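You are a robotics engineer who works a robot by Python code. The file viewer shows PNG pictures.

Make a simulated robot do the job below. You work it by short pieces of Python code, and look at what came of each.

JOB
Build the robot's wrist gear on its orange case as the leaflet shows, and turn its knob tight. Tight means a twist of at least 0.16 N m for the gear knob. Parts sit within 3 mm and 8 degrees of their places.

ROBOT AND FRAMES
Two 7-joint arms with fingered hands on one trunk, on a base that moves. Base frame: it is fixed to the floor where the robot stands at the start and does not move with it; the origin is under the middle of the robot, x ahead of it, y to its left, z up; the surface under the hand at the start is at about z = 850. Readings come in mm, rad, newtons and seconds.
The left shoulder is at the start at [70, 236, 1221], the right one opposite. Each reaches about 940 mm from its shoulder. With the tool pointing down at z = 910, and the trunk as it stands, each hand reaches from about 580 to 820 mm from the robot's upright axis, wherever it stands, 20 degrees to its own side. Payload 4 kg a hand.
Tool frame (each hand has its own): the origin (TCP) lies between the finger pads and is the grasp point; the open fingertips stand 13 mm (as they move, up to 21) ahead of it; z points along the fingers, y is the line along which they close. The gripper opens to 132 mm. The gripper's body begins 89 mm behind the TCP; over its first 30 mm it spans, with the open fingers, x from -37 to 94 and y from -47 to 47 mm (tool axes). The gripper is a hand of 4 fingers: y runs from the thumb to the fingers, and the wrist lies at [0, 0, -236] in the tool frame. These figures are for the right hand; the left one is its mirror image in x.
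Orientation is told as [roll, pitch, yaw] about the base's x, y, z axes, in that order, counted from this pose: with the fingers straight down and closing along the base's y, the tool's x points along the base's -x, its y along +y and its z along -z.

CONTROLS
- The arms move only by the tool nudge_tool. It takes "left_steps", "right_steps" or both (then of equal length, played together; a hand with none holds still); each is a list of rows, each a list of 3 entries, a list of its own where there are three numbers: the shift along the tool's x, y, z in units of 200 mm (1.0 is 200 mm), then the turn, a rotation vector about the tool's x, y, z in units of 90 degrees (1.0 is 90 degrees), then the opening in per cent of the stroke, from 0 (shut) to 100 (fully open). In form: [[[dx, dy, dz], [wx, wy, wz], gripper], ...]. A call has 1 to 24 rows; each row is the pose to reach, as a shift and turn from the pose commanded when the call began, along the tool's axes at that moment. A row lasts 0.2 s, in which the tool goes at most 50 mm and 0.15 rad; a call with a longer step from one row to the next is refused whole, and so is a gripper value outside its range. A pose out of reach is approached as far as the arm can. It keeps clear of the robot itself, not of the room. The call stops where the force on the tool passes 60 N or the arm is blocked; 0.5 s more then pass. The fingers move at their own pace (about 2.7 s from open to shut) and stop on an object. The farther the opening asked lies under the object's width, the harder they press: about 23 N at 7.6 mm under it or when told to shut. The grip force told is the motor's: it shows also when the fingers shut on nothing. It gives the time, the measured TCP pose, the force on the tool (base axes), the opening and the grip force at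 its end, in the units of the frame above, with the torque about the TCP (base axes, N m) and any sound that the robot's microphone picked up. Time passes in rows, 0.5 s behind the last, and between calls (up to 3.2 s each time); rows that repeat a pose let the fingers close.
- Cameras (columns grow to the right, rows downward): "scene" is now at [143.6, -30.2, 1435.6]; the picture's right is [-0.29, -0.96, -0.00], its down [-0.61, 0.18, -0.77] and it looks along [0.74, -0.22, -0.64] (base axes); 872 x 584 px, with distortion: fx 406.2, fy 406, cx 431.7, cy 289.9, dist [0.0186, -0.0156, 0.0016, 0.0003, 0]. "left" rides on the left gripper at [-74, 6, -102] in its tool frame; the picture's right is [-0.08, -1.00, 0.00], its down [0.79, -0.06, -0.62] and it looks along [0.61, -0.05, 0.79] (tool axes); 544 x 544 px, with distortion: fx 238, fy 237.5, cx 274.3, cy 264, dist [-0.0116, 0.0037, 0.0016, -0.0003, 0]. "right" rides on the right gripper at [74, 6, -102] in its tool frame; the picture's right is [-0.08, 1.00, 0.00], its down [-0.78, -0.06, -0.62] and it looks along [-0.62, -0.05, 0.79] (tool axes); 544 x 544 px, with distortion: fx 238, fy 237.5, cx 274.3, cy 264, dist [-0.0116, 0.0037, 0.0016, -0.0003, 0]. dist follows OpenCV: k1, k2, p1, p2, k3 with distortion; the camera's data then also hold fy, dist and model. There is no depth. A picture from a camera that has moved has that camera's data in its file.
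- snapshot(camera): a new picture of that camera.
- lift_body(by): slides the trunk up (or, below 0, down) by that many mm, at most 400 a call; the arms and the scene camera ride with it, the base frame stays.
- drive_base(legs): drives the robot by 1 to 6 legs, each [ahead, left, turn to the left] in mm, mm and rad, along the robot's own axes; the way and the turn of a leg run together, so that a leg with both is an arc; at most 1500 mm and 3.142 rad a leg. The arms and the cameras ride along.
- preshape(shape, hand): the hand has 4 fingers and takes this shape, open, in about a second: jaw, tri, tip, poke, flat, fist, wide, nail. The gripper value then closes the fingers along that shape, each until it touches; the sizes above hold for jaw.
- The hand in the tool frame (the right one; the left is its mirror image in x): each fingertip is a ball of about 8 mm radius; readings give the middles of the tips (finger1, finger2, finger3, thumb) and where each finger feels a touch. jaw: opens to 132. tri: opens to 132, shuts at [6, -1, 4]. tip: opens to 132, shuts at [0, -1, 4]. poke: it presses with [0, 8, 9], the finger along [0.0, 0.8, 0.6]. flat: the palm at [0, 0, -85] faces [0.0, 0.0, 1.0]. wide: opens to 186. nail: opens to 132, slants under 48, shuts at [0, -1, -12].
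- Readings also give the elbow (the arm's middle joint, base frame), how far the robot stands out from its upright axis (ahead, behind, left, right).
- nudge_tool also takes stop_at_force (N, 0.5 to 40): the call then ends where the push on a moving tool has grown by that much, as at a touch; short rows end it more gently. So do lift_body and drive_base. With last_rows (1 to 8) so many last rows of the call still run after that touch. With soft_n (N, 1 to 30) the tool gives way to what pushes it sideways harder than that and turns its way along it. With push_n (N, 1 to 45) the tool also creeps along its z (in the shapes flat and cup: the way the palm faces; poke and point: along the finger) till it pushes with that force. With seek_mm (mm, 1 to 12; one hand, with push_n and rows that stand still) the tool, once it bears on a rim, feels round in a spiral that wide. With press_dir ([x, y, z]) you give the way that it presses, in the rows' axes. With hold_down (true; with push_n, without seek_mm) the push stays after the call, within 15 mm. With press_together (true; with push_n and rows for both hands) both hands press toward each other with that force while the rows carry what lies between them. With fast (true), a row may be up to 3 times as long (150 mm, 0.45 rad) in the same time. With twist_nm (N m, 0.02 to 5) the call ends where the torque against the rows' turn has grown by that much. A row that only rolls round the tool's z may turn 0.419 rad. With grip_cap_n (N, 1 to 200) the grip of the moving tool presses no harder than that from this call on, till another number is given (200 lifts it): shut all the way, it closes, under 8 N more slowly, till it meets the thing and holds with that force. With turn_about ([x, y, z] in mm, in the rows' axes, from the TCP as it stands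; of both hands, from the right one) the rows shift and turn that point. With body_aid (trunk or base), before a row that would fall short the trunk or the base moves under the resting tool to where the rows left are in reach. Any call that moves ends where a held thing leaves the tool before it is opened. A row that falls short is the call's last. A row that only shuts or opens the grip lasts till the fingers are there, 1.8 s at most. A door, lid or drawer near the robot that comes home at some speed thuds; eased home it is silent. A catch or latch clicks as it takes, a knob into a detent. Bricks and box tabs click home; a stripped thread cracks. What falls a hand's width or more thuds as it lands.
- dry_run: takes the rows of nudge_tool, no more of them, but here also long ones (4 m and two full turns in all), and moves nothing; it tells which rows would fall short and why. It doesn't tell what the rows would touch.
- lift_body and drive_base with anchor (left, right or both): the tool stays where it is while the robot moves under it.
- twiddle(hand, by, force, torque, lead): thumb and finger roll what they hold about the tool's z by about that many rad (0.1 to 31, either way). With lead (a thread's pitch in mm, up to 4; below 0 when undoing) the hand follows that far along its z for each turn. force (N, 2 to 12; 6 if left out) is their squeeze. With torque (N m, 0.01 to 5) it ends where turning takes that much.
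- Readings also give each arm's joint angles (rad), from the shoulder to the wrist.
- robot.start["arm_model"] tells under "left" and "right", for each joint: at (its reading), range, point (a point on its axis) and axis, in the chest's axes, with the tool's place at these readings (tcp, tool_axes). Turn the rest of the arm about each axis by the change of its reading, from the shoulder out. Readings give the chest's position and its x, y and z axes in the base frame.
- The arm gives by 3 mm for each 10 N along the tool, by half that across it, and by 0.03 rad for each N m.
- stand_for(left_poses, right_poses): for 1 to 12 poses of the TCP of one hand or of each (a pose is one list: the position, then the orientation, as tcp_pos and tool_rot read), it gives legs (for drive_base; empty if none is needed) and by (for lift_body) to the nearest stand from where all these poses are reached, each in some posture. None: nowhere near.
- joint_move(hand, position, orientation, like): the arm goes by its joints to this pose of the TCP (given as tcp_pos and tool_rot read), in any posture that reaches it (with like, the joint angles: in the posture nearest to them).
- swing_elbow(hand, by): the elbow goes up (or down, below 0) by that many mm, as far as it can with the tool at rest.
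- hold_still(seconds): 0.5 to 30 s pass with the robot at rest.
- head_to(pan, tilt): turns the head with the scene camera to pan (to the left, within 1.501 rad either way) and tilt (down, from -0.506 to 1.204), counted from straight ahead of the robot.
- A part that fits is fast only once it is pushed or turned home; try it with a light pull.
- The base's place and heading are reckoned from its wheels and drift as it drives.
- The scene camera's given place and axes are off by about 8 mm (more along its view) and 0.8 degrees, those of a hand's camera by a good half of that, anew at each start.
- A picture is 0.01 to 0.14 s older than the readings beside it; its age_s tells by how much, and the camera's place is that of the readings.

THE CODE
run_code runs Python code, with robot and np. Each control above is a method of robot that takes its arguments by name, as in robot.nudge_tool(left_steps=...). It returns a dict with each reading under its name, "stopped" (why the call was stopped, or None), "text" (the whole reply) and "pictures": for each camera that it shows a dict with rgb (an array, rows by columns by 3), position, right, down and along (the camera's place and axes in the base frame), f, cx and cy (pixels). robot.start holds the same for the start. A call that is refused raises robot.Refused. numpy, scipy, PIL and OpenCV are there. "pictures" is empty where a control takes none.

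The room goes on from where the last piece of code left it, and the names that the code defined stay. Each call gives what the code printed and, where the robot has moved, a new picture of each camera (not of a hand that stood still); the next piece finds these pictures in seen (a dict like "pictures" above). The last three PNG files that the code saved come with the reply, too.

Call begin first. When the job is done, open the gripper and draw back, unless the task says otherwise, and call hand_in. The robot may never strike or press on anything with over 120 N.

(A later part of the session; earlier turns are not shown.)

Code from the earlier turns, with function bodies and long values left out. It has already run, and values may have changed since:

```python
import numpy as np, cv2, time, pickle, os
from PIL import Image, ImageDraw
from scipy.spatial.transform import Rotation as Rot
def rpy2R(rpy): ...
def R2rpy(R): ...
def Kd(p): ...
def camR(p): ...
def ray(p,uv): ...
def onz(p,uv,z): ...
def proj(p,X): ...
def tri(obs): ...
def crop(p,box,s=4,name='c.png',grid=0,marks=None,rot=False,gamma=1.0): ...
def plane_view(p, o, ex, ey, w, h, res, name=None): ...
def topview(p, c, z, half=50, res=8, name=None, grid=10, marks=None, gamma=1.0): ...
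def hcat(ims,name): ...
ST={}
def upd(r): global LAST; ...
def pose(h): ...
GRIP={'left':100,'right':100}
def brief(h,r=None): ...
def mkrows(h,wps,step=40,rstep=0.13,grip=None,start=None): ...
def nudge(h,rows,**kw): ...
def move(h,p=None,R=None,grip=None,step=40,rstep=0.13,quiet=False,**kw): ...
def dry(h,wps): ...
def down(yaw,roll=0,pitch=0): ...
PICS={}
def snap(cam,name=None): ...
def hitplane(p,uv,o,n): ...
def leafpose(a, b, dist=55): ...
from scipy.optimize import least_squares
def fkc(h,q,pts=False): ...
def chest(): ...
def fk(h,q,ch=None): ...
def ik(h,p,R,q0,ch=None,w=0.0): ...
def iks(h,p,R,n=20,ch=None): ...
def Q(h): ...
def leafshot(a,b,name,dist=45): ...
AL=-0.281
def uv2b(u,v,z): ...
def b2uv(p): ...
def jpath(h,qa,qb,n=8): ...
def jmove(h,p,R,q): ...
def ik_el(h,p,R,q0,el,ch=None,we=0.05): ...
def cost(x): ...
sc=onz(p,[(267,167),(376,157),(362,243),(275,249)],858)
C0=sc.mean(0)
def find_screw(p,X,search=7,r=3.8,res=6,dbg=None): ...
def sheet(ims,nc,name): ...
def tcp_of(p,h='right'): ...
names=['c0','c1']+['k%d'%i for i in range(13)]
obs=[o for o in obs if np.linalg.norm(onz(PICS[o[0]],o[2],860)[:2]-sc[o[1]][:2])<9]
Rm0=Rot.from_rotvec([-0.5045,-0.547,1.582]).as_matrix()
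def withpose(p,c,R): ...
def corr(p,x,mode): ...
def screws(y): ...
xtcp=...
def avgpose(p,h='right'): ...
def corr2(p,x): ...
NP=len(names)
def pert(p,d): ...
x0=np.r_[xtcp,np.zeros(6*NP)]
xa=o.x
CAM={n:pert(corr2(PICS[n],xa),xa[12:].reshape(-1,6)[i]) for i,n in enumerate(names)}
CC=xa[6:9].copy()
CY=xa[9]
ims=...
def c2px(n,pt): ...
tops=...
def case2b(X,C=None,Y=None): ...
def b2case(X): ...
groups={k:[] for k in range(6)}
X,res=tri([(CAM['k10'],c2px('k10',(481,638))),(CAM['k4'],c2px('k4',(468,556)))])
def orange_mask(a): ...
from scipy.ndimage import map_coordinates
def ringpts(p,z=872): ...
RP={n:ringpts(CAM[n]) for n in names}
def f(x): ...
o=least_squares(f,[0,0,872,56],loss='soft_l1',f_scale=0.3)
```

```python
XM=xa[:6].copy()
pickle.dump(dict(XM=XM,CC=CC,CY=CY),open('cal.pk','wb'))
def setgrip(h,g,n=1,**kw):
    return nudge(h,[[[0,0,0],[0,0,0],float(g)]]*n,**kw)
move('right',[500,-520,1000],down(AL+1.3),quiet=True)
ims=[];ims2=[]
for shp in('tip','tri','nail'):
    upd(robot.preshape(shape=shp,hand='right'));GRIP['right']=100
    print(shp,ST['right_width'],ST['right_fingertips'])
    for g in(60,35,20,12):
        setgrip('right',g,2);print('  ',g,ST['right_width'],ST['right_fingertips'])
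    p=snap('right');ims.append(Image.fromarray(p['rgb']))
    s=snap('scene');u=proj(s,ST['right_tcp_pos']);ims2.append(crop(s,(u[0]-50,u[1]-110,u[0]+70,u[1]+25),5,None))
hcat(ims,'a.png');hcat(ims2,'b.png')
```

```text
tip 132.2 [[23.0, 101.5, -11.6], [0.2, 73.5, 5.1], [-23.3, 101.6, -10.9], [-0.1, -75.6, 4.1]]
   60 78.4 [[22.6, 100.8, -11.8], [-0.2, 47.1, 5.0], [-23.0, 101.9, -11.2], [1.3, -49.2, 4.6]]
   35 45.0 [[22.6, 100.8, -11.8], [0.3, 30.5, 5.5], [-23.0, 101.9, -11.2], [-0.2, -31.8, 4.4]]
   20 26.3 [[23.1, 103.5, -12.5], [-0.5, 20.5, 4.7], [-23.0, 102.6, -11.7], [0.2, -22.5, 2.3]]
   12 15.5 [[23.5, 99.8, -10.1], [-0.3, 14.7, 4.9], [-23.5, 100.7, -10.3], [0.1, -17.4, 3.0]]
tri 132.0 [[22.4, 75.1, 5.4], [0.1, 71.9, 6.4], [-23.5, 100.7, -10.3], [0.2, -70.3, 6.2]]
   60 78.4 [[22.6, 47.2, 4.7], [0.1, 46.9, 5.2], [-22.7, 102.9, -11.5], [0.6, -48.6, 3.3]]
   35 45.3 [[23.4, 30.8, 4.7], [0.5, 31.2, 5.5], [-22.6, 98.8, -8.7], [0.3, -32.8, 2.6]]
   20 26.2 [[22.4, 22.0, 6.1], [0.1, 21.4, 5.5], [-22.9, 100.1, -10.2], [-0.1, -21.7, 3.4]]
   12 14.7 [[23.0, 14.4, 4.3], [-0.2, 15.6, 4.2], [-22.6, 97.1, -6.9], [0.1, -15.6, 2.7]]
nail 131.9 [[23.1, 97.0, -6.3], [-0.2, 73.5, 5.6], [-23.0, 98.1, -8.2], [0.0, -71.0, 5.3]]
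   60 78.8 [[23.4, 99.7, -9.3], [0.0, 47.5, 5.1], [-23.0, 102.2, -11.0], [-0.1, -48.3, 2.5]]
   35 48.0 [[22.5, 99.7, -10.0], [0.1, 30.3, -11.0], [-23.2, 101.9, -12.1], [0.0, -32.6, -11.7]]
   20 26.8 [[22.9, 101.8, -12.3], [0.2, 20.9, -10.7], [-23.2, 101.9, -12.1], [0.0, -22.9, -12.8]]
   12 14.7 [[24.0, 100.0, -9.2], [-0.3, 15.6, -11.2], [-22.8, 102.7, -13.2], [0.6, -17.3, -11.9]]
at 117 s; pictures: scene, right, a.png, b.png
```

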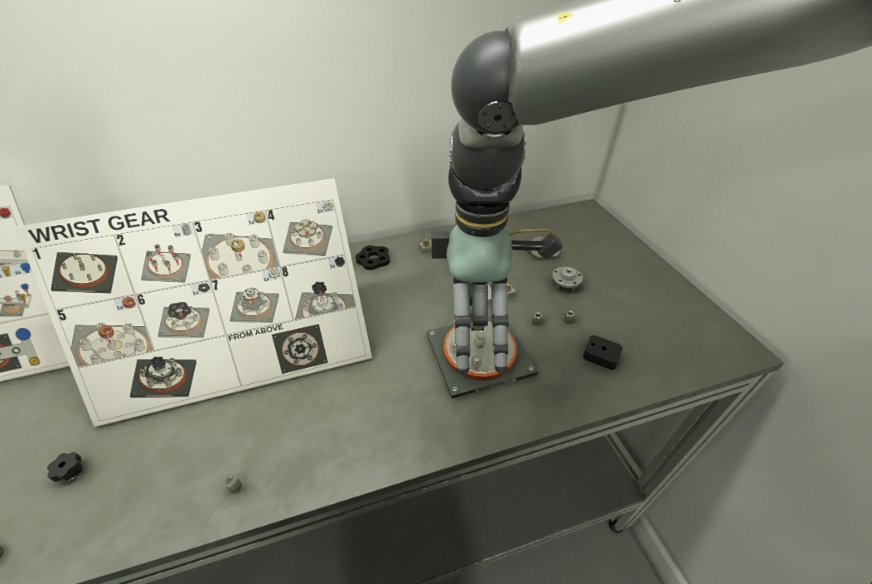

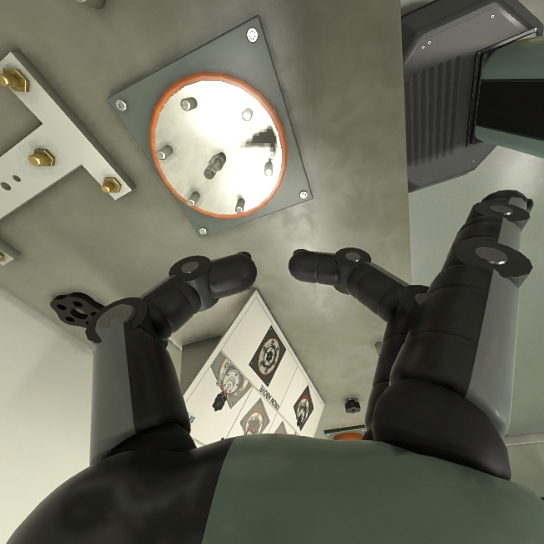

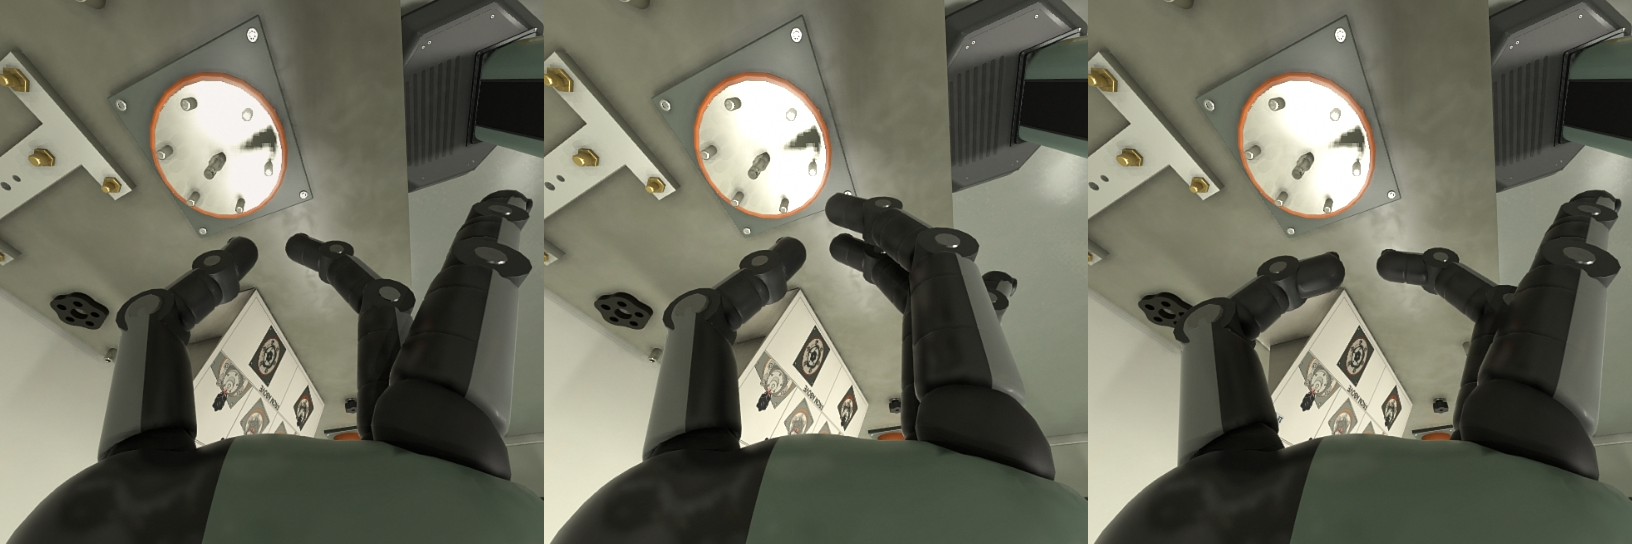

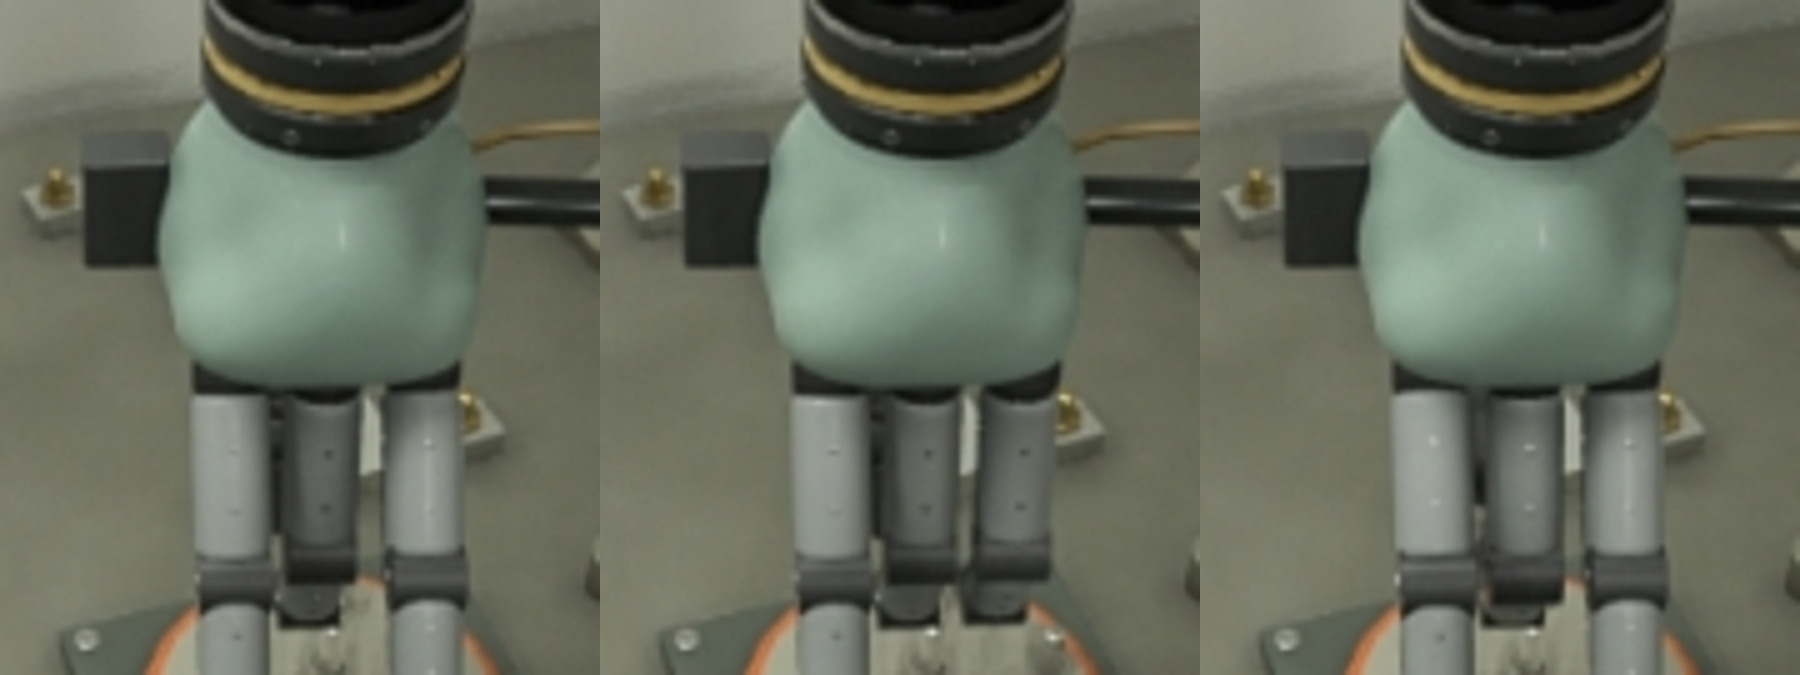

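```python
h7=r'''
Rm0=Rot.from_rotvec([-0.5045,-0.547,1.582]).as_matrix()
def withpose(p,c,R):
    q=dict(p);q['position']=c;q['right'],q['down'],q['along']=R.T;return q
def avgpose(p,h='right'):
    t,R=tcp_of(p,h);c1=t+R@np.array([74,6,-102]);R1=R@Rm0
    c2=p['position'];R2=camR(p);w=0.4
    return c1*(1-w)+c2*w, R1@Rot.from_rotvec(w*Rot.from_matrix(R1.T@R2).as_rotvec()).as_matrix()
def cal(p):
    c,R=avgpose(p);return withpose(p,c+R@Rm0.T@XM[:3],R@Rot.from_rotvec(XM[3:6]).as_matrix())
def tool_of(c):
    # tool pose implied by a calibrated camera
    R=camR(c)@Rot.from_rotvec(XM[3:6]).as_matrix().T@Rm0.T
    return c['position']-R@(np.array([74,6,-102])+XM[:3]),R
def pert(p,d): return withpose(p,p['position']+d[:3],Rot.from_rotvec(d[3:6]).as_matrix()@camR(p))
def look(name=None):
    c=cal(snap('right',name))
    if name: CAM[name]=c
    return c
def setgrip(h,g,n=1,**kw):
    return nudge(h,[[[0,0,0],[0,0,0],float(g)]]*n,**kw)
def shape(s,h='right'):
    upd(robot.preshape(shape=s,hand=h));GRIP[h]=100
def case2b(X):
    return CC+np.array(X,float)@Rot.from_euler('z',CY).as_matrix().T
def b2case(X): return (np.array(X,float)-CC)@Rot.from_euler('z',CY).as_matrix()
def circ(c,r,n=48):
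    a=np.linspace(0,2*np.pi,n+1);return np.array(c,float)+np.c_[r*np.cos(a),r*np.sin(a),0*a]
def zoom(p,X,half=30,s=10,curves=(),name=None,gamma=1.0,grid=10,col=(255,0,0)):
    u=proj(p,X);x0=int(round(u[0]-half));y0=int(round(u[1]-half))
    im=crop(p,(x0,y0,x0+2*half,y0+2*half),s,None,grid=grid,gamma=gamma);d=ImageDraw.Draw(im)
    for cv in curves:
        for a in (proj(p,cv)-[x0,y0]+.5)*s: d.ellipse([a[0]-1,a[1]-1,a[0]+1,a[1]+1],fill=col)
    if name: im.save(name)
    return im
'''
open('h7.py','w').write(h7);exec(h7)
shape('tip');setgrip('right',40)
print(onz(CAM['c1'],[(153,226),(92,219)],871),onz(CAM['c0'],[(231,241),(188,236),(176,290),(194,323),(373,337)],866))
ims=[topview(CAM[n],onz(CAM['c1'],(153,226),871),871,20,10) for n in('c1','k1','k4','k9','k12','k7','k8','k10')]
sheet(ims,4,'a.png')
```

```text
[[ 527.53  -696.656  871.   ]
 [ 498.507 -749.325  871.   ]] [[ 530.275 -698.435  866.   ]
 [ 500.206 -753.092  866.   ]
 [ 586.536 -834.547  866.   ]
 [ 675.852 -855.139  866.   ]
 [ 848.58  -529.692  866.   ]]
at 121 s; pictures: scene, right, a.png
```

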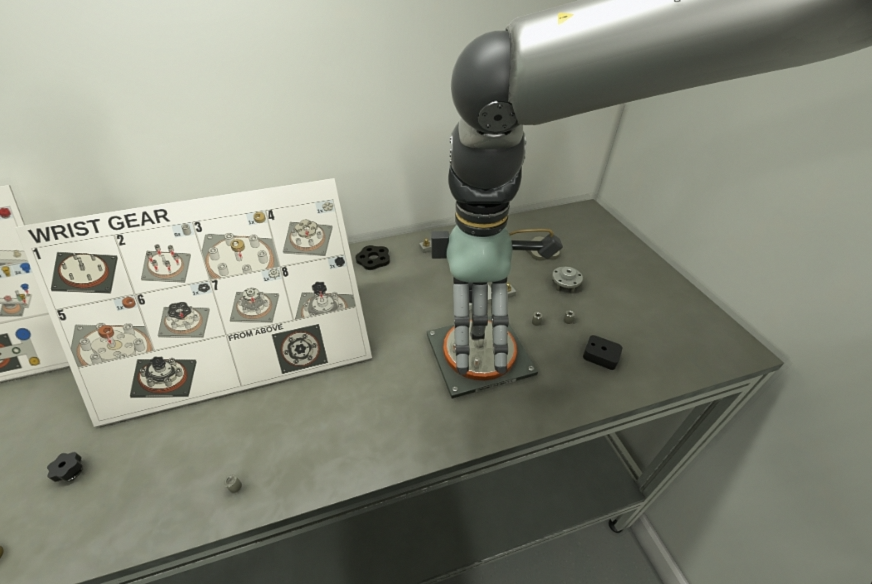

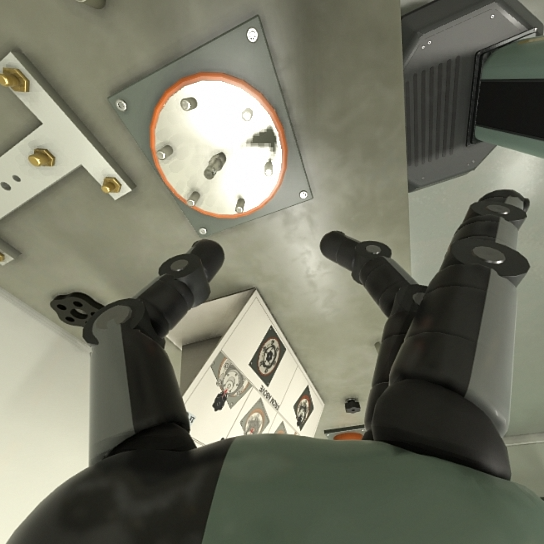

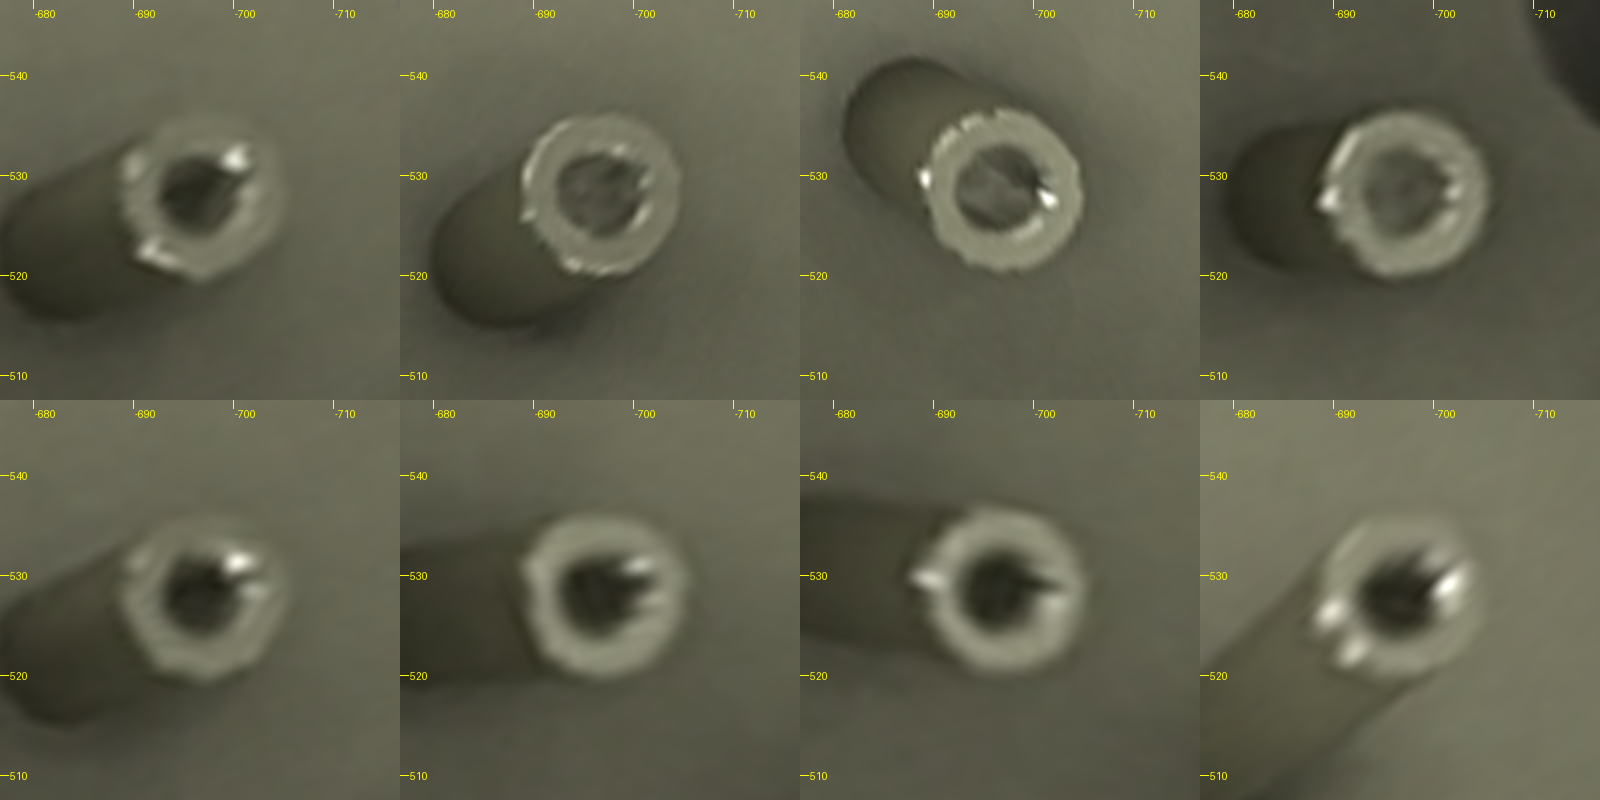

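```python
ZT=850.8
Y90=CY+np.pi   # tool y toward the label side of the case
RA=np.array([528.1,-697.1,871.])
def tcp_for(X,R,off): return np.array(X,float)-R@np.array(off,float)
Rr=down(Y90)
move('right',[528,-697,990],Rr,grip=26,quiet=True)
move('right',tcp_for(RA+[0,0,25],Rr,[0,-1,4]),Rr,step=25)
c=look('a0');print(tool_of(c)[0],ST['right_fingertips'],Q('right'))
a=topview(c,RA,871,20,14,marks=[(RA[0],RA[1],8)]);b=zoom(c,RA,40,7,[circ(RA,8),circ(RA-[0,0,20.2],8)]);hcat([a,b],'a.png')
```

```text
right pos [527.2, -697.5, 898.6] rot [-0.002, 0.003, 1.296] F [1.3, -1.2, -0.7] M [0.03, -0.01, -0.02] w 35.0 gf 0.0 stopped: None
[ 527.638 -697.634  898.53 ] [[23.5, 99.7, -10.0], [0.1, 25.1, 4.4], [-22.7, 101.1, -10.8], [0.8, -27.1, 2.5]] [ 1.969  0.74  -2.278  1.485 -1.164  0.319 -0.866]
at 124 s; pictures: scene, right, a.png
```

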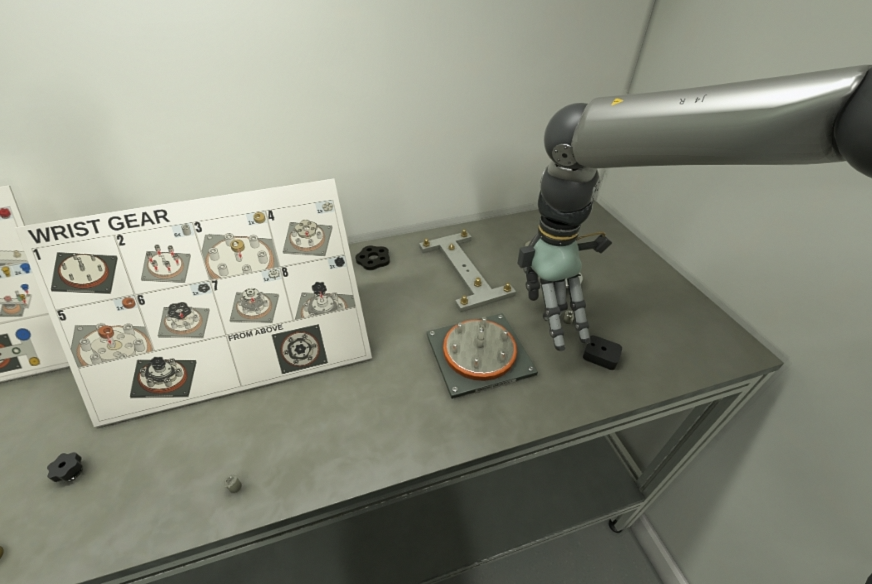

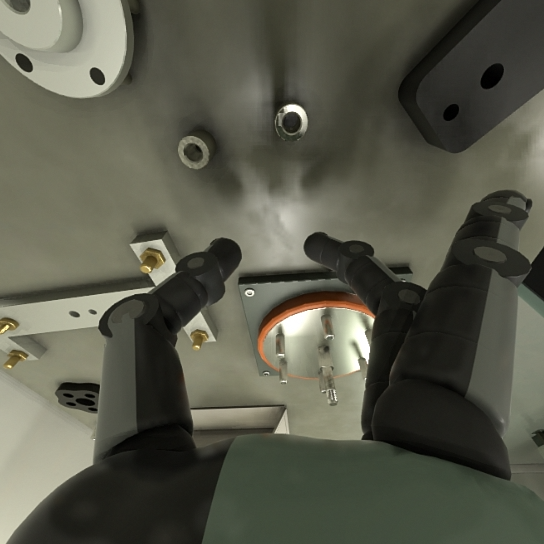

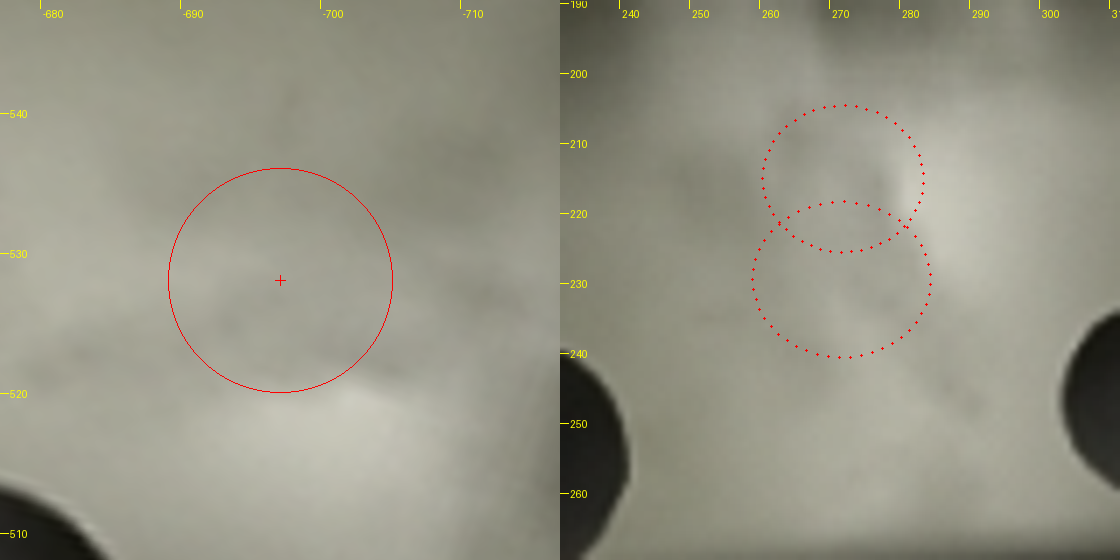

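```python
print(onz(c,[(194,151),(291,121)],871))
print(LAST['text'])
print(open('printed.txt').read()[-300:])
print(os.listdir('pics')[-10:], len(os.listdir('pics')))
s=snap('scene','s_a0');a=crop(s,(490,240,640,380),6,None,grid=20)
b=topview(c,[535,-730,0],871,70,6);hcat([a,b],'a.png')
```

```text
[[ 548.918 -754.352  871.   ]
 [ 498.211 -749.608  871.   ]]
taken

['133_right.png', '001_scene.json', '025_right.png', '060_left.png', '000_right.json', '043_scene.png', '031_right.json', '012_scene.json', '045_right.png', '069_right.png'] 192
at 124 s; pictures: a.png
```

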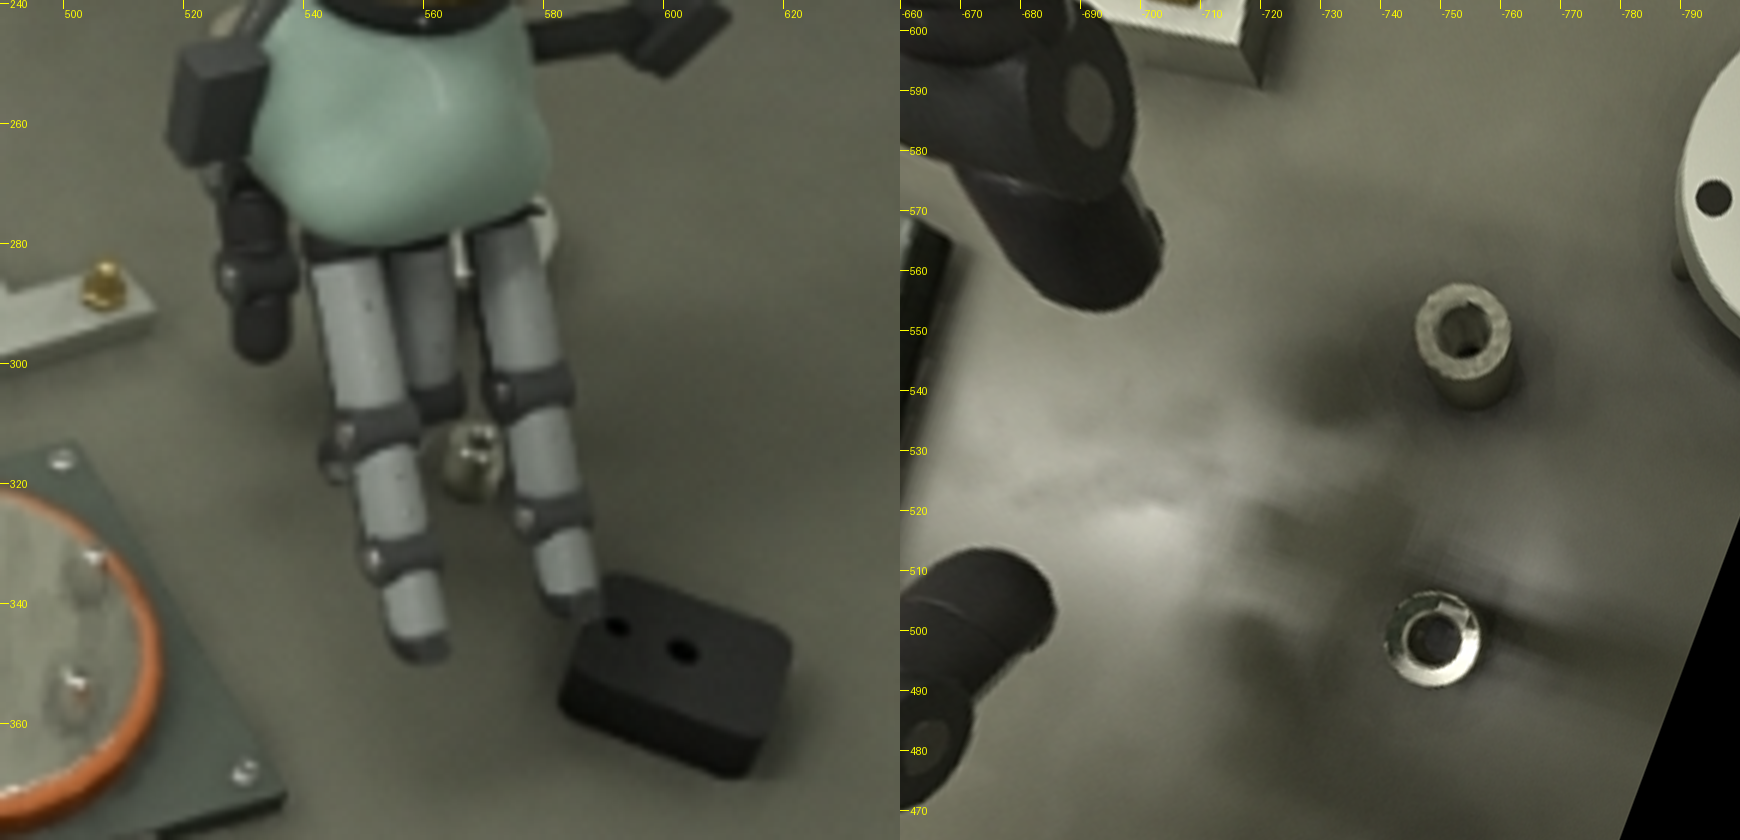

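```python
fs=sorted(f for f in os.listdir('pics') if f.endswith('.png'));print(fs[-16:])
sc_=[f for f in fs if 'scene' in f][-7:-1]
ims=[]
for f in sc_:
    im=crop(np.array(Image.open('pics/'+f).convert('RGB')),(420,180,650,400),2.6,None);ImageDraw.Draw(im).text((5,5),f,fill=(255,255,0));ims.append(im)
sheet(ims,3,'a.png')
rr=[f for f in fs if 'right' in f][-4:-1];print(rr)
hcat([Image.open('pics/'+f).convert('RGB') for f in rr],'b.png')
print(open('now.json').read()[:1500])
```

```text
['115_scene.png', '121_right.png', '122_scene.png', '128_right.png', '129_scene.png', '130_left.png', '130_right.png', '130_scene.png', '133_left.png', '133_right.png', '133_scene.png', '136_right.png', '137_left.png', '137_right.png', '137_scene.png', '138_scene.png']
['130_right.png', '133_right.png', '136_right.png']
{"scene": "pics/137_scene", "right": "pics/137_right", "left": "pics/137_left"}
at 124 s; pictures: a.png, b.png
```

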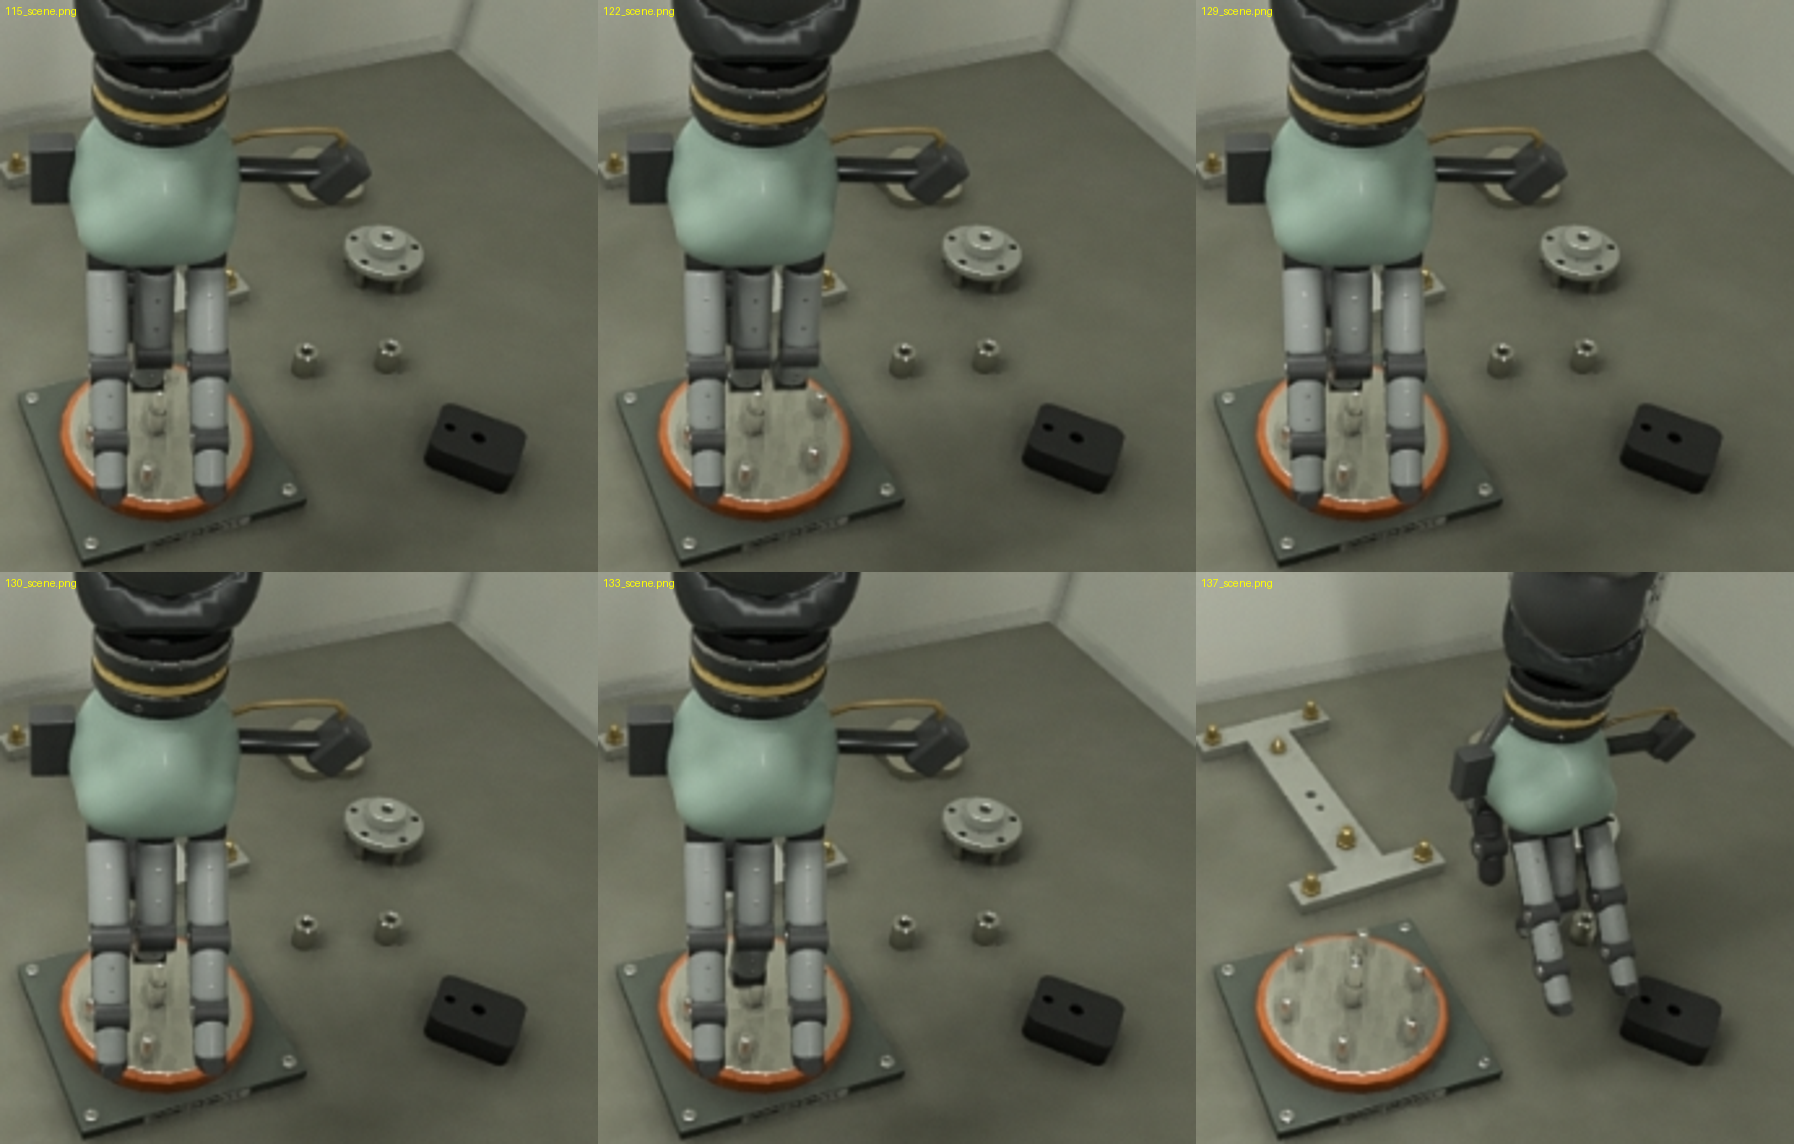

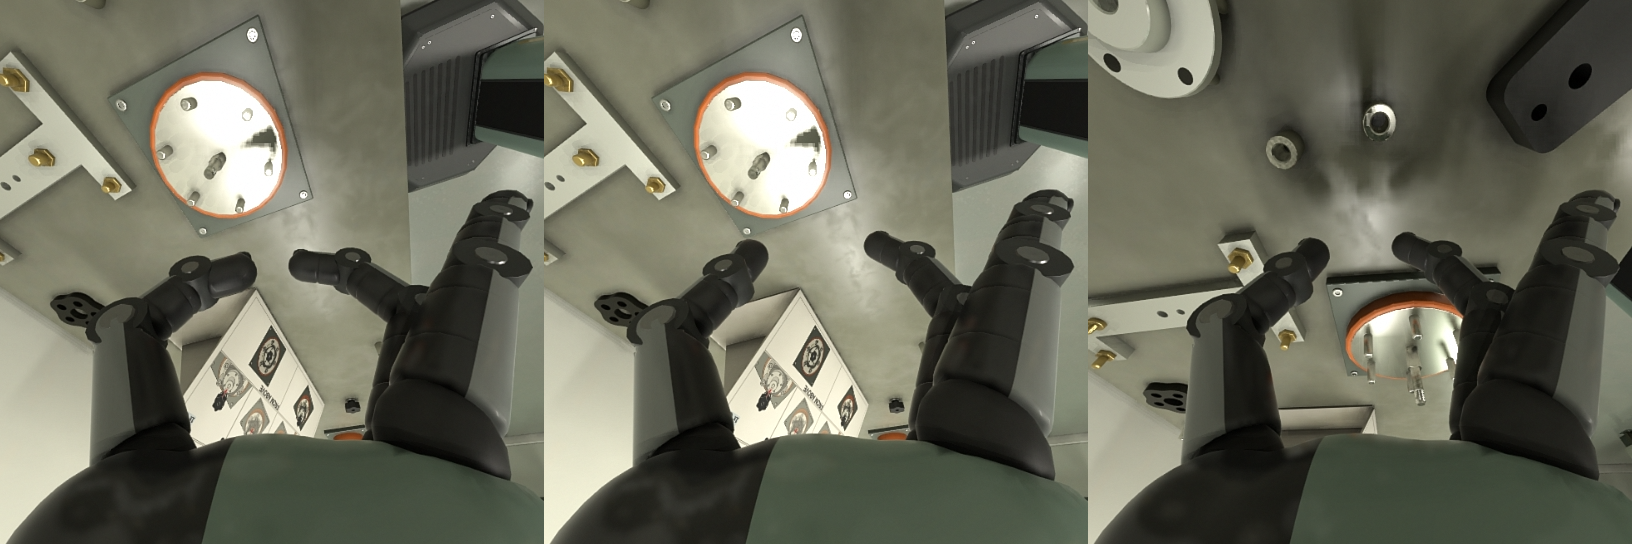

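```python
h8=r'''
LOG=[]
KNOWN=('clock','left_','right_','trunk travel','robot x','stands out','chest ','head pan','taken','left joints','right joints')
def upd(r):
    for k,v in r.items():
        if k not in('pictures',): ST[k]=v
    global LAST
    LAST=r;LOG.append(r.get('text'))
    for l in r.get('text','').split('\n'):
        if l.strip() and (not l.startswith(KNOWN) or 'touch' in l and VERB): print('   >>',l)
    return r
VERB=False
def tcp_for(X,R,off): return np.array(X,float)-R@np.array(off,float)
def fdir(deg):
    # tool pointing down with tool y (thumb -> fingers) along this case angle
    return down(CY+np.radians(deg)-np.pi/2)
def find_ring(p,X,search=6,ro=8,ri=4.7,res=8):
    half=search+ro+3
    g=np.array(topview(p,X,X[2],half,res,grid=0)).astype(np.float32).mean(2)
    g=cv2.GaussianBlur(g,(0,0),1.5);gx=cv2.Sobel(g,cv2.CV_32F,1,0);gy=cv2.Sobel(g,cv2.CV_32F,0,1)
    m=np.hypot(gx,gy);k=1/(m+12);gx*=k;gy*=k
    n=int((ro+2)*res);yy,xx=np.mgrid[-n:n+1,-n:n+1];d=np.hypot(xx,yy)+1e-6
    W=np.exp(-((d/res-ro)/0.35)**2)+(np.exp(-((d/res-ri)/0.35)**2) if ri else 0);W/=W.sum()
    cx,cy=xx/d,yy/d;mt=lambda a,b:cv2.matchTemplate(a.astype(np.float32),b.astype(np.float32),cv2.TM_CCORR)
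    m=mt(gx*gx-gy*gy,W*(cx*cx-cy*cy))+mt(2*gx*gy,W*2*cx*cy)
    j,i=np.unravel_index(m.argmax(),m.shape)
    return np.array([X[0]+half-(j+n+.5)/res,X[1]+half-(i+n+.5)/res,X[2]]),float(m.max())
'''
open('h8.py','w').write(h8);exec(h8)
RB,s_=find_ring(c,np.array([498.2,-749.6,871]));RA,s2=find_ring(c,np.array([549,-754.3,871]));print(RB,s_,RA,s2,b2case(RB),b2case(RA))
print('block',b2case(onz(c,[(400,92),(455,152)],875)),'stud',b2case(onz(c,(150,265),871)))
move('right',[527,-697,950],None,quiet=True)
Rr=fdir(180)
move('right',[RB[0],RB[1],950],Rr,quiet=True)
move('right',tcp_for(RB+[0,0,25],Rr,[0,-1,4]),Rr,step=15)
c=look('a1');print(tool_of(c)[0],Q('right'))
RB2,s_=find_ring(c,RB);print(RB2,s_)
a=topview(c,RB,871,20,14,marks=[(RB2[0],RB2[1],8)]);b=zoom(c,RB2,40,7,[circ(RB2,8),circ(RB2-[0,0,20.2],8)]);hcat([a,b],'a.png')
```

```text
[ 498.638 -748.788  871.   ] 0.5897759199142456 [ 549.688 -753.862  871.   ] 0.6088966131210327 [185.972  21.841   9.233] [176.995  72.351   9.233]
block [[194.621 -26.097  13.233]
 [167.439 -59.428  13.233]] stud [107.357 124.072   9.233]
right pos [499.8, -749.0, 899.7] rot [0.0, 0.008, -0.276] F [0.3, 0.4, 0.2] M [0.01, 0.0, 0.01] w 35.0 gf 0.1 stopped: None
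[ 499.35  -749.248  899.321] [ 1.932  0.871 -2.185  1.438 -1.272  0.274  0.531]
[ 498.825 -748.475  871.   ] 0.4352828860282898
at 130 s; pictures: scene, right, a.png
```

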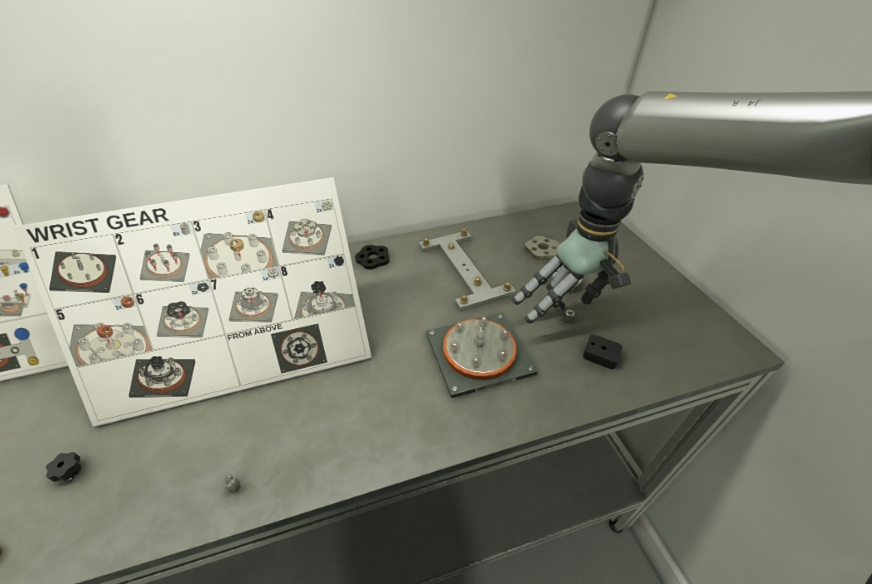

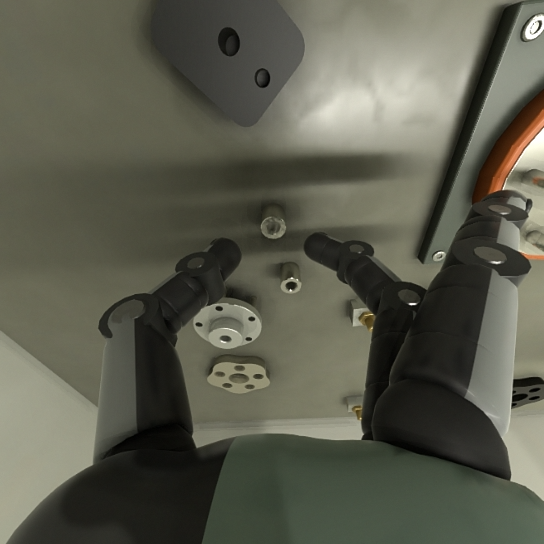

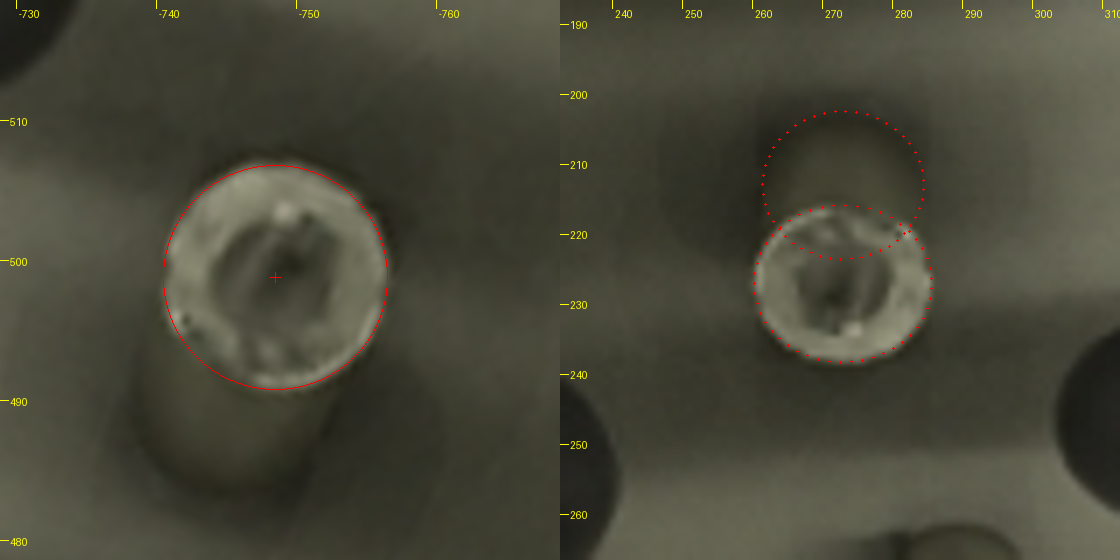

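```python
h9=r'''
def rel(d,rv=(0,0,0),h='right',step=10,rstep=0.1,hold=0,grip=None,quiet=True,**kw):
    # d: shift in base axes; rv: rotation vector in base axes
    p0,R=pose(h);d=np.array(d,float);rv=np.array(rv,float);g=GRIP[h] if grip is None else grip
    n=max(1,int(np.ceil(np.linalg.norm(d)/step)),int(np.ceil(np.linalg.norm(rv)/rstep)))
    rows=[[list(map(float,R.T@d*i/n/200)),list(map(float,R.T@rv*i/n/(np.pi/2))),float(g)] for i in range(1,n+1)]
    rows+=[rows[-1]]*hold
    r=nudge(h,rows,**kw)
    if not quiet or r['stopped']: brief(h)
    return r
def intool(c,X):
    t,R=tool_of(c);return R.T@(np.array(X)-t)
def sphere_outline(c,X,r):
    v=np.array(X)-c['position'];v/=np.linalg.norm(v);a=np.cross(v,[0,0,1]);a/=np.linalg.norm(a);b=np.cross(v,a)
    t=np.linspace(0,2*np.pi,40);return X+r*(np.outer(np.cos(t),a)+np.outer(np.sin(t),b))
def tipcurves(c):
    t,R=tool_of(c);f=np.array(c['st']['right_fingertips']);return [sphere_outline(c,t+R@f[i],8) for i in(1,3)]
'''
open('h9.py','w').write(h9);exec(h9)
t,R=tool_of(c)
rel(tcp_for(RB2-[0,0,6],R,[0,-1,4])-t,step=6,stop_at_force=5,quiet=False)
c=look('a2');RB3,s_=find_ring(c,RB2);print(RB3,s_,intool(c,RB3),tool_of(c)[0],ST['right_fingertips'])
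zoom(c,RB3,60,9,[circ(RB3,8),circ(RB3-[0,0,20.2],8)]+tipcurves(c),'a.png',gamma=0.7)
```

```text
right pos [498.4, -747.5, 870.4] rot [-0.001, 0.008, -0.276] F [-0.1, -0.1, 0.5] M [0.0, 0.05, 0.01] w 35.0 gf 0.1 stopped: None
[ 498.638 -749.038  871.   ] 0.541321873664856 [-0.602 -1.677 -0.838] [ 498.504 -747.259  870.165] [[23.5, 99.7, -10.0], [0.1, 25.1, 4.4], [-22.7, 101.1, -10.8], [0.8, -27.1, 2.5]]
at 131 s; pictures: scene, right, a.png
```

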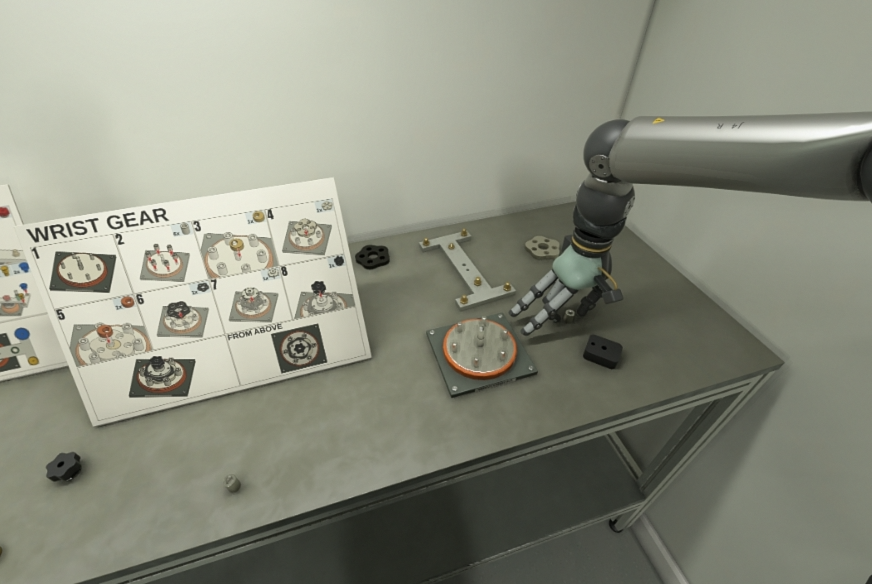

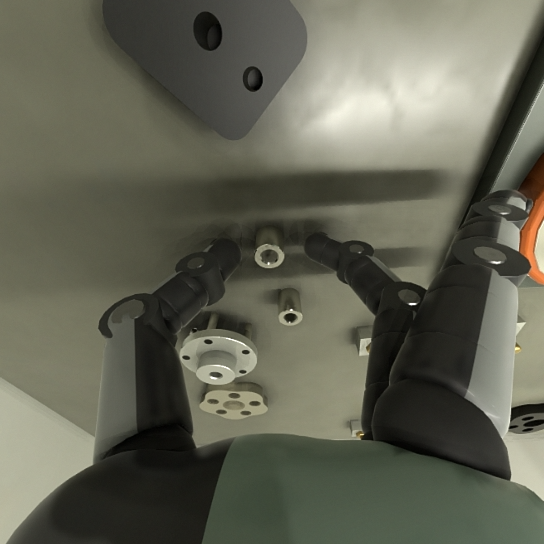

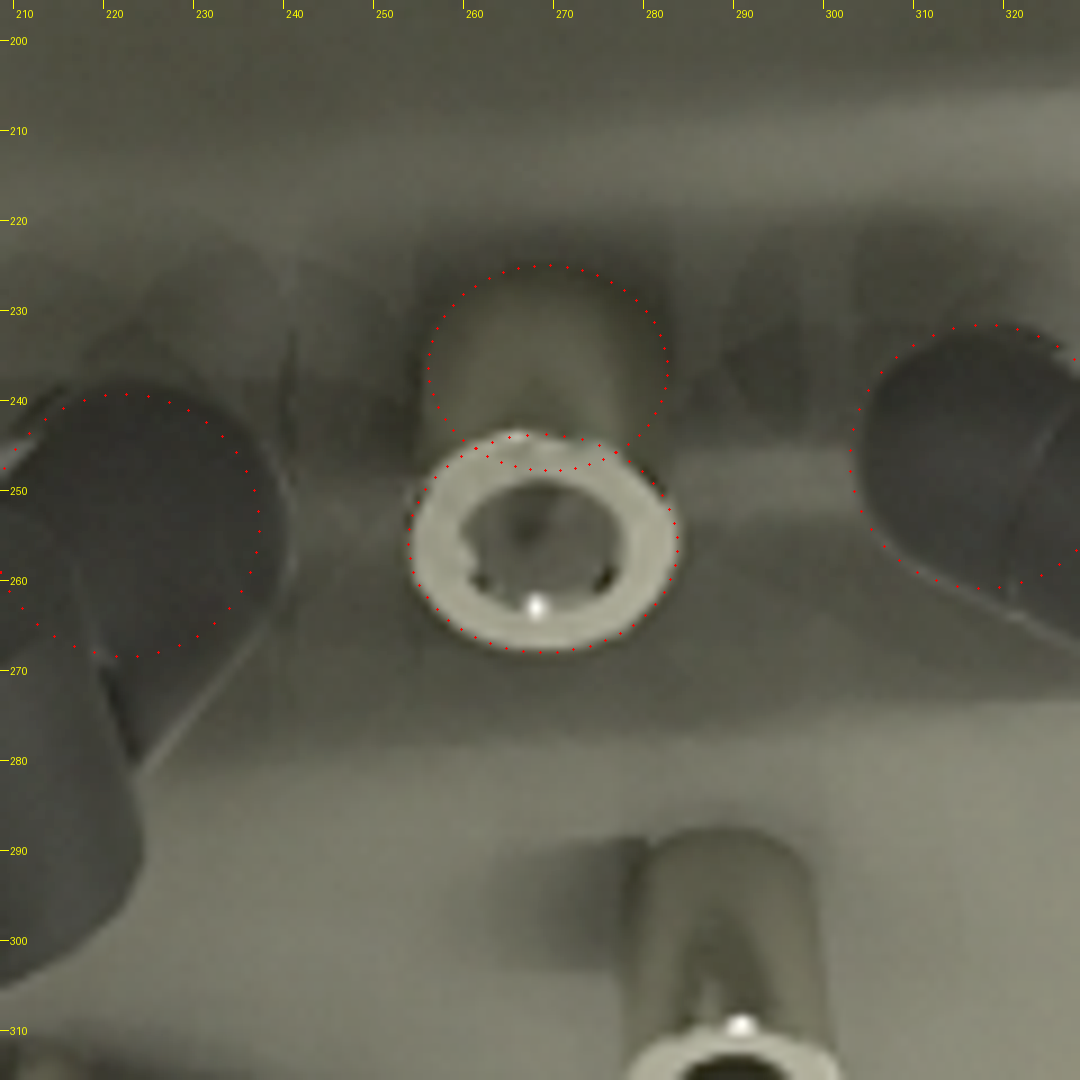

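```python
t,R=tool_of(c)
rel(R@np.array([-0.6,-1.5,0.8]))
c=look('a3');RB3,s_=find_ring(c,RB2);print(RB3,s_,intool(c,RB3),tool_of(c)[0]);brief('right')
VERB=True
setgrip('right',0,1,grip_cap_n=10);brief('right')
c=look('a4');RB4,s_=find_ring(c,RB2);print(RB4,s_,intool(c,RB4),tool_of(c)[0],ST['right_fingertips'])
zoom(c,RB4,60,7,[circ(RB4,8),circ(RB4-[0,0,20.2],8)]+tipcurves(c),'a.png',gamma=0.7)
```

```text
[ 499.138 -749.413  871.   ] 0.5283039808273315 [-0.427  0.109 -2.297] [ 498.681 -749.397  868.706]
right pos [499.5, -749.4, 867.9] rot [-0.001, 0.008, -0.276] F [0.2, -0.4, 0.4] M [0.0, -0.01, 0.02] w 35.0 gf 0.1 stopped: None
   >> right_touch: [-, [0.8, 6.7, 3.1], -, [-1.1, -8.3, 3.2]]
right pos [499.5, -749.4, 868.0] rot [-0.001, 0.008, -0.276] F [0.0, -1.2, 0.3] M [0.01, 0.0, 0.0] w 14.6 gf 10.0 stopped: None
[ 499.763 -750.288  871.   ] 0.548289954662323 [-1.266 -0.563 -2.243] [ 498.681 -749.398  868.766] [[23.0, 94.1, -4.9], [-0.1, 11.9, 3.5], [-22.8, 91.6, -3.9], [-0.1, -15.1, 3.3]]
at 134 s; pictures: scene, right, a.png
```

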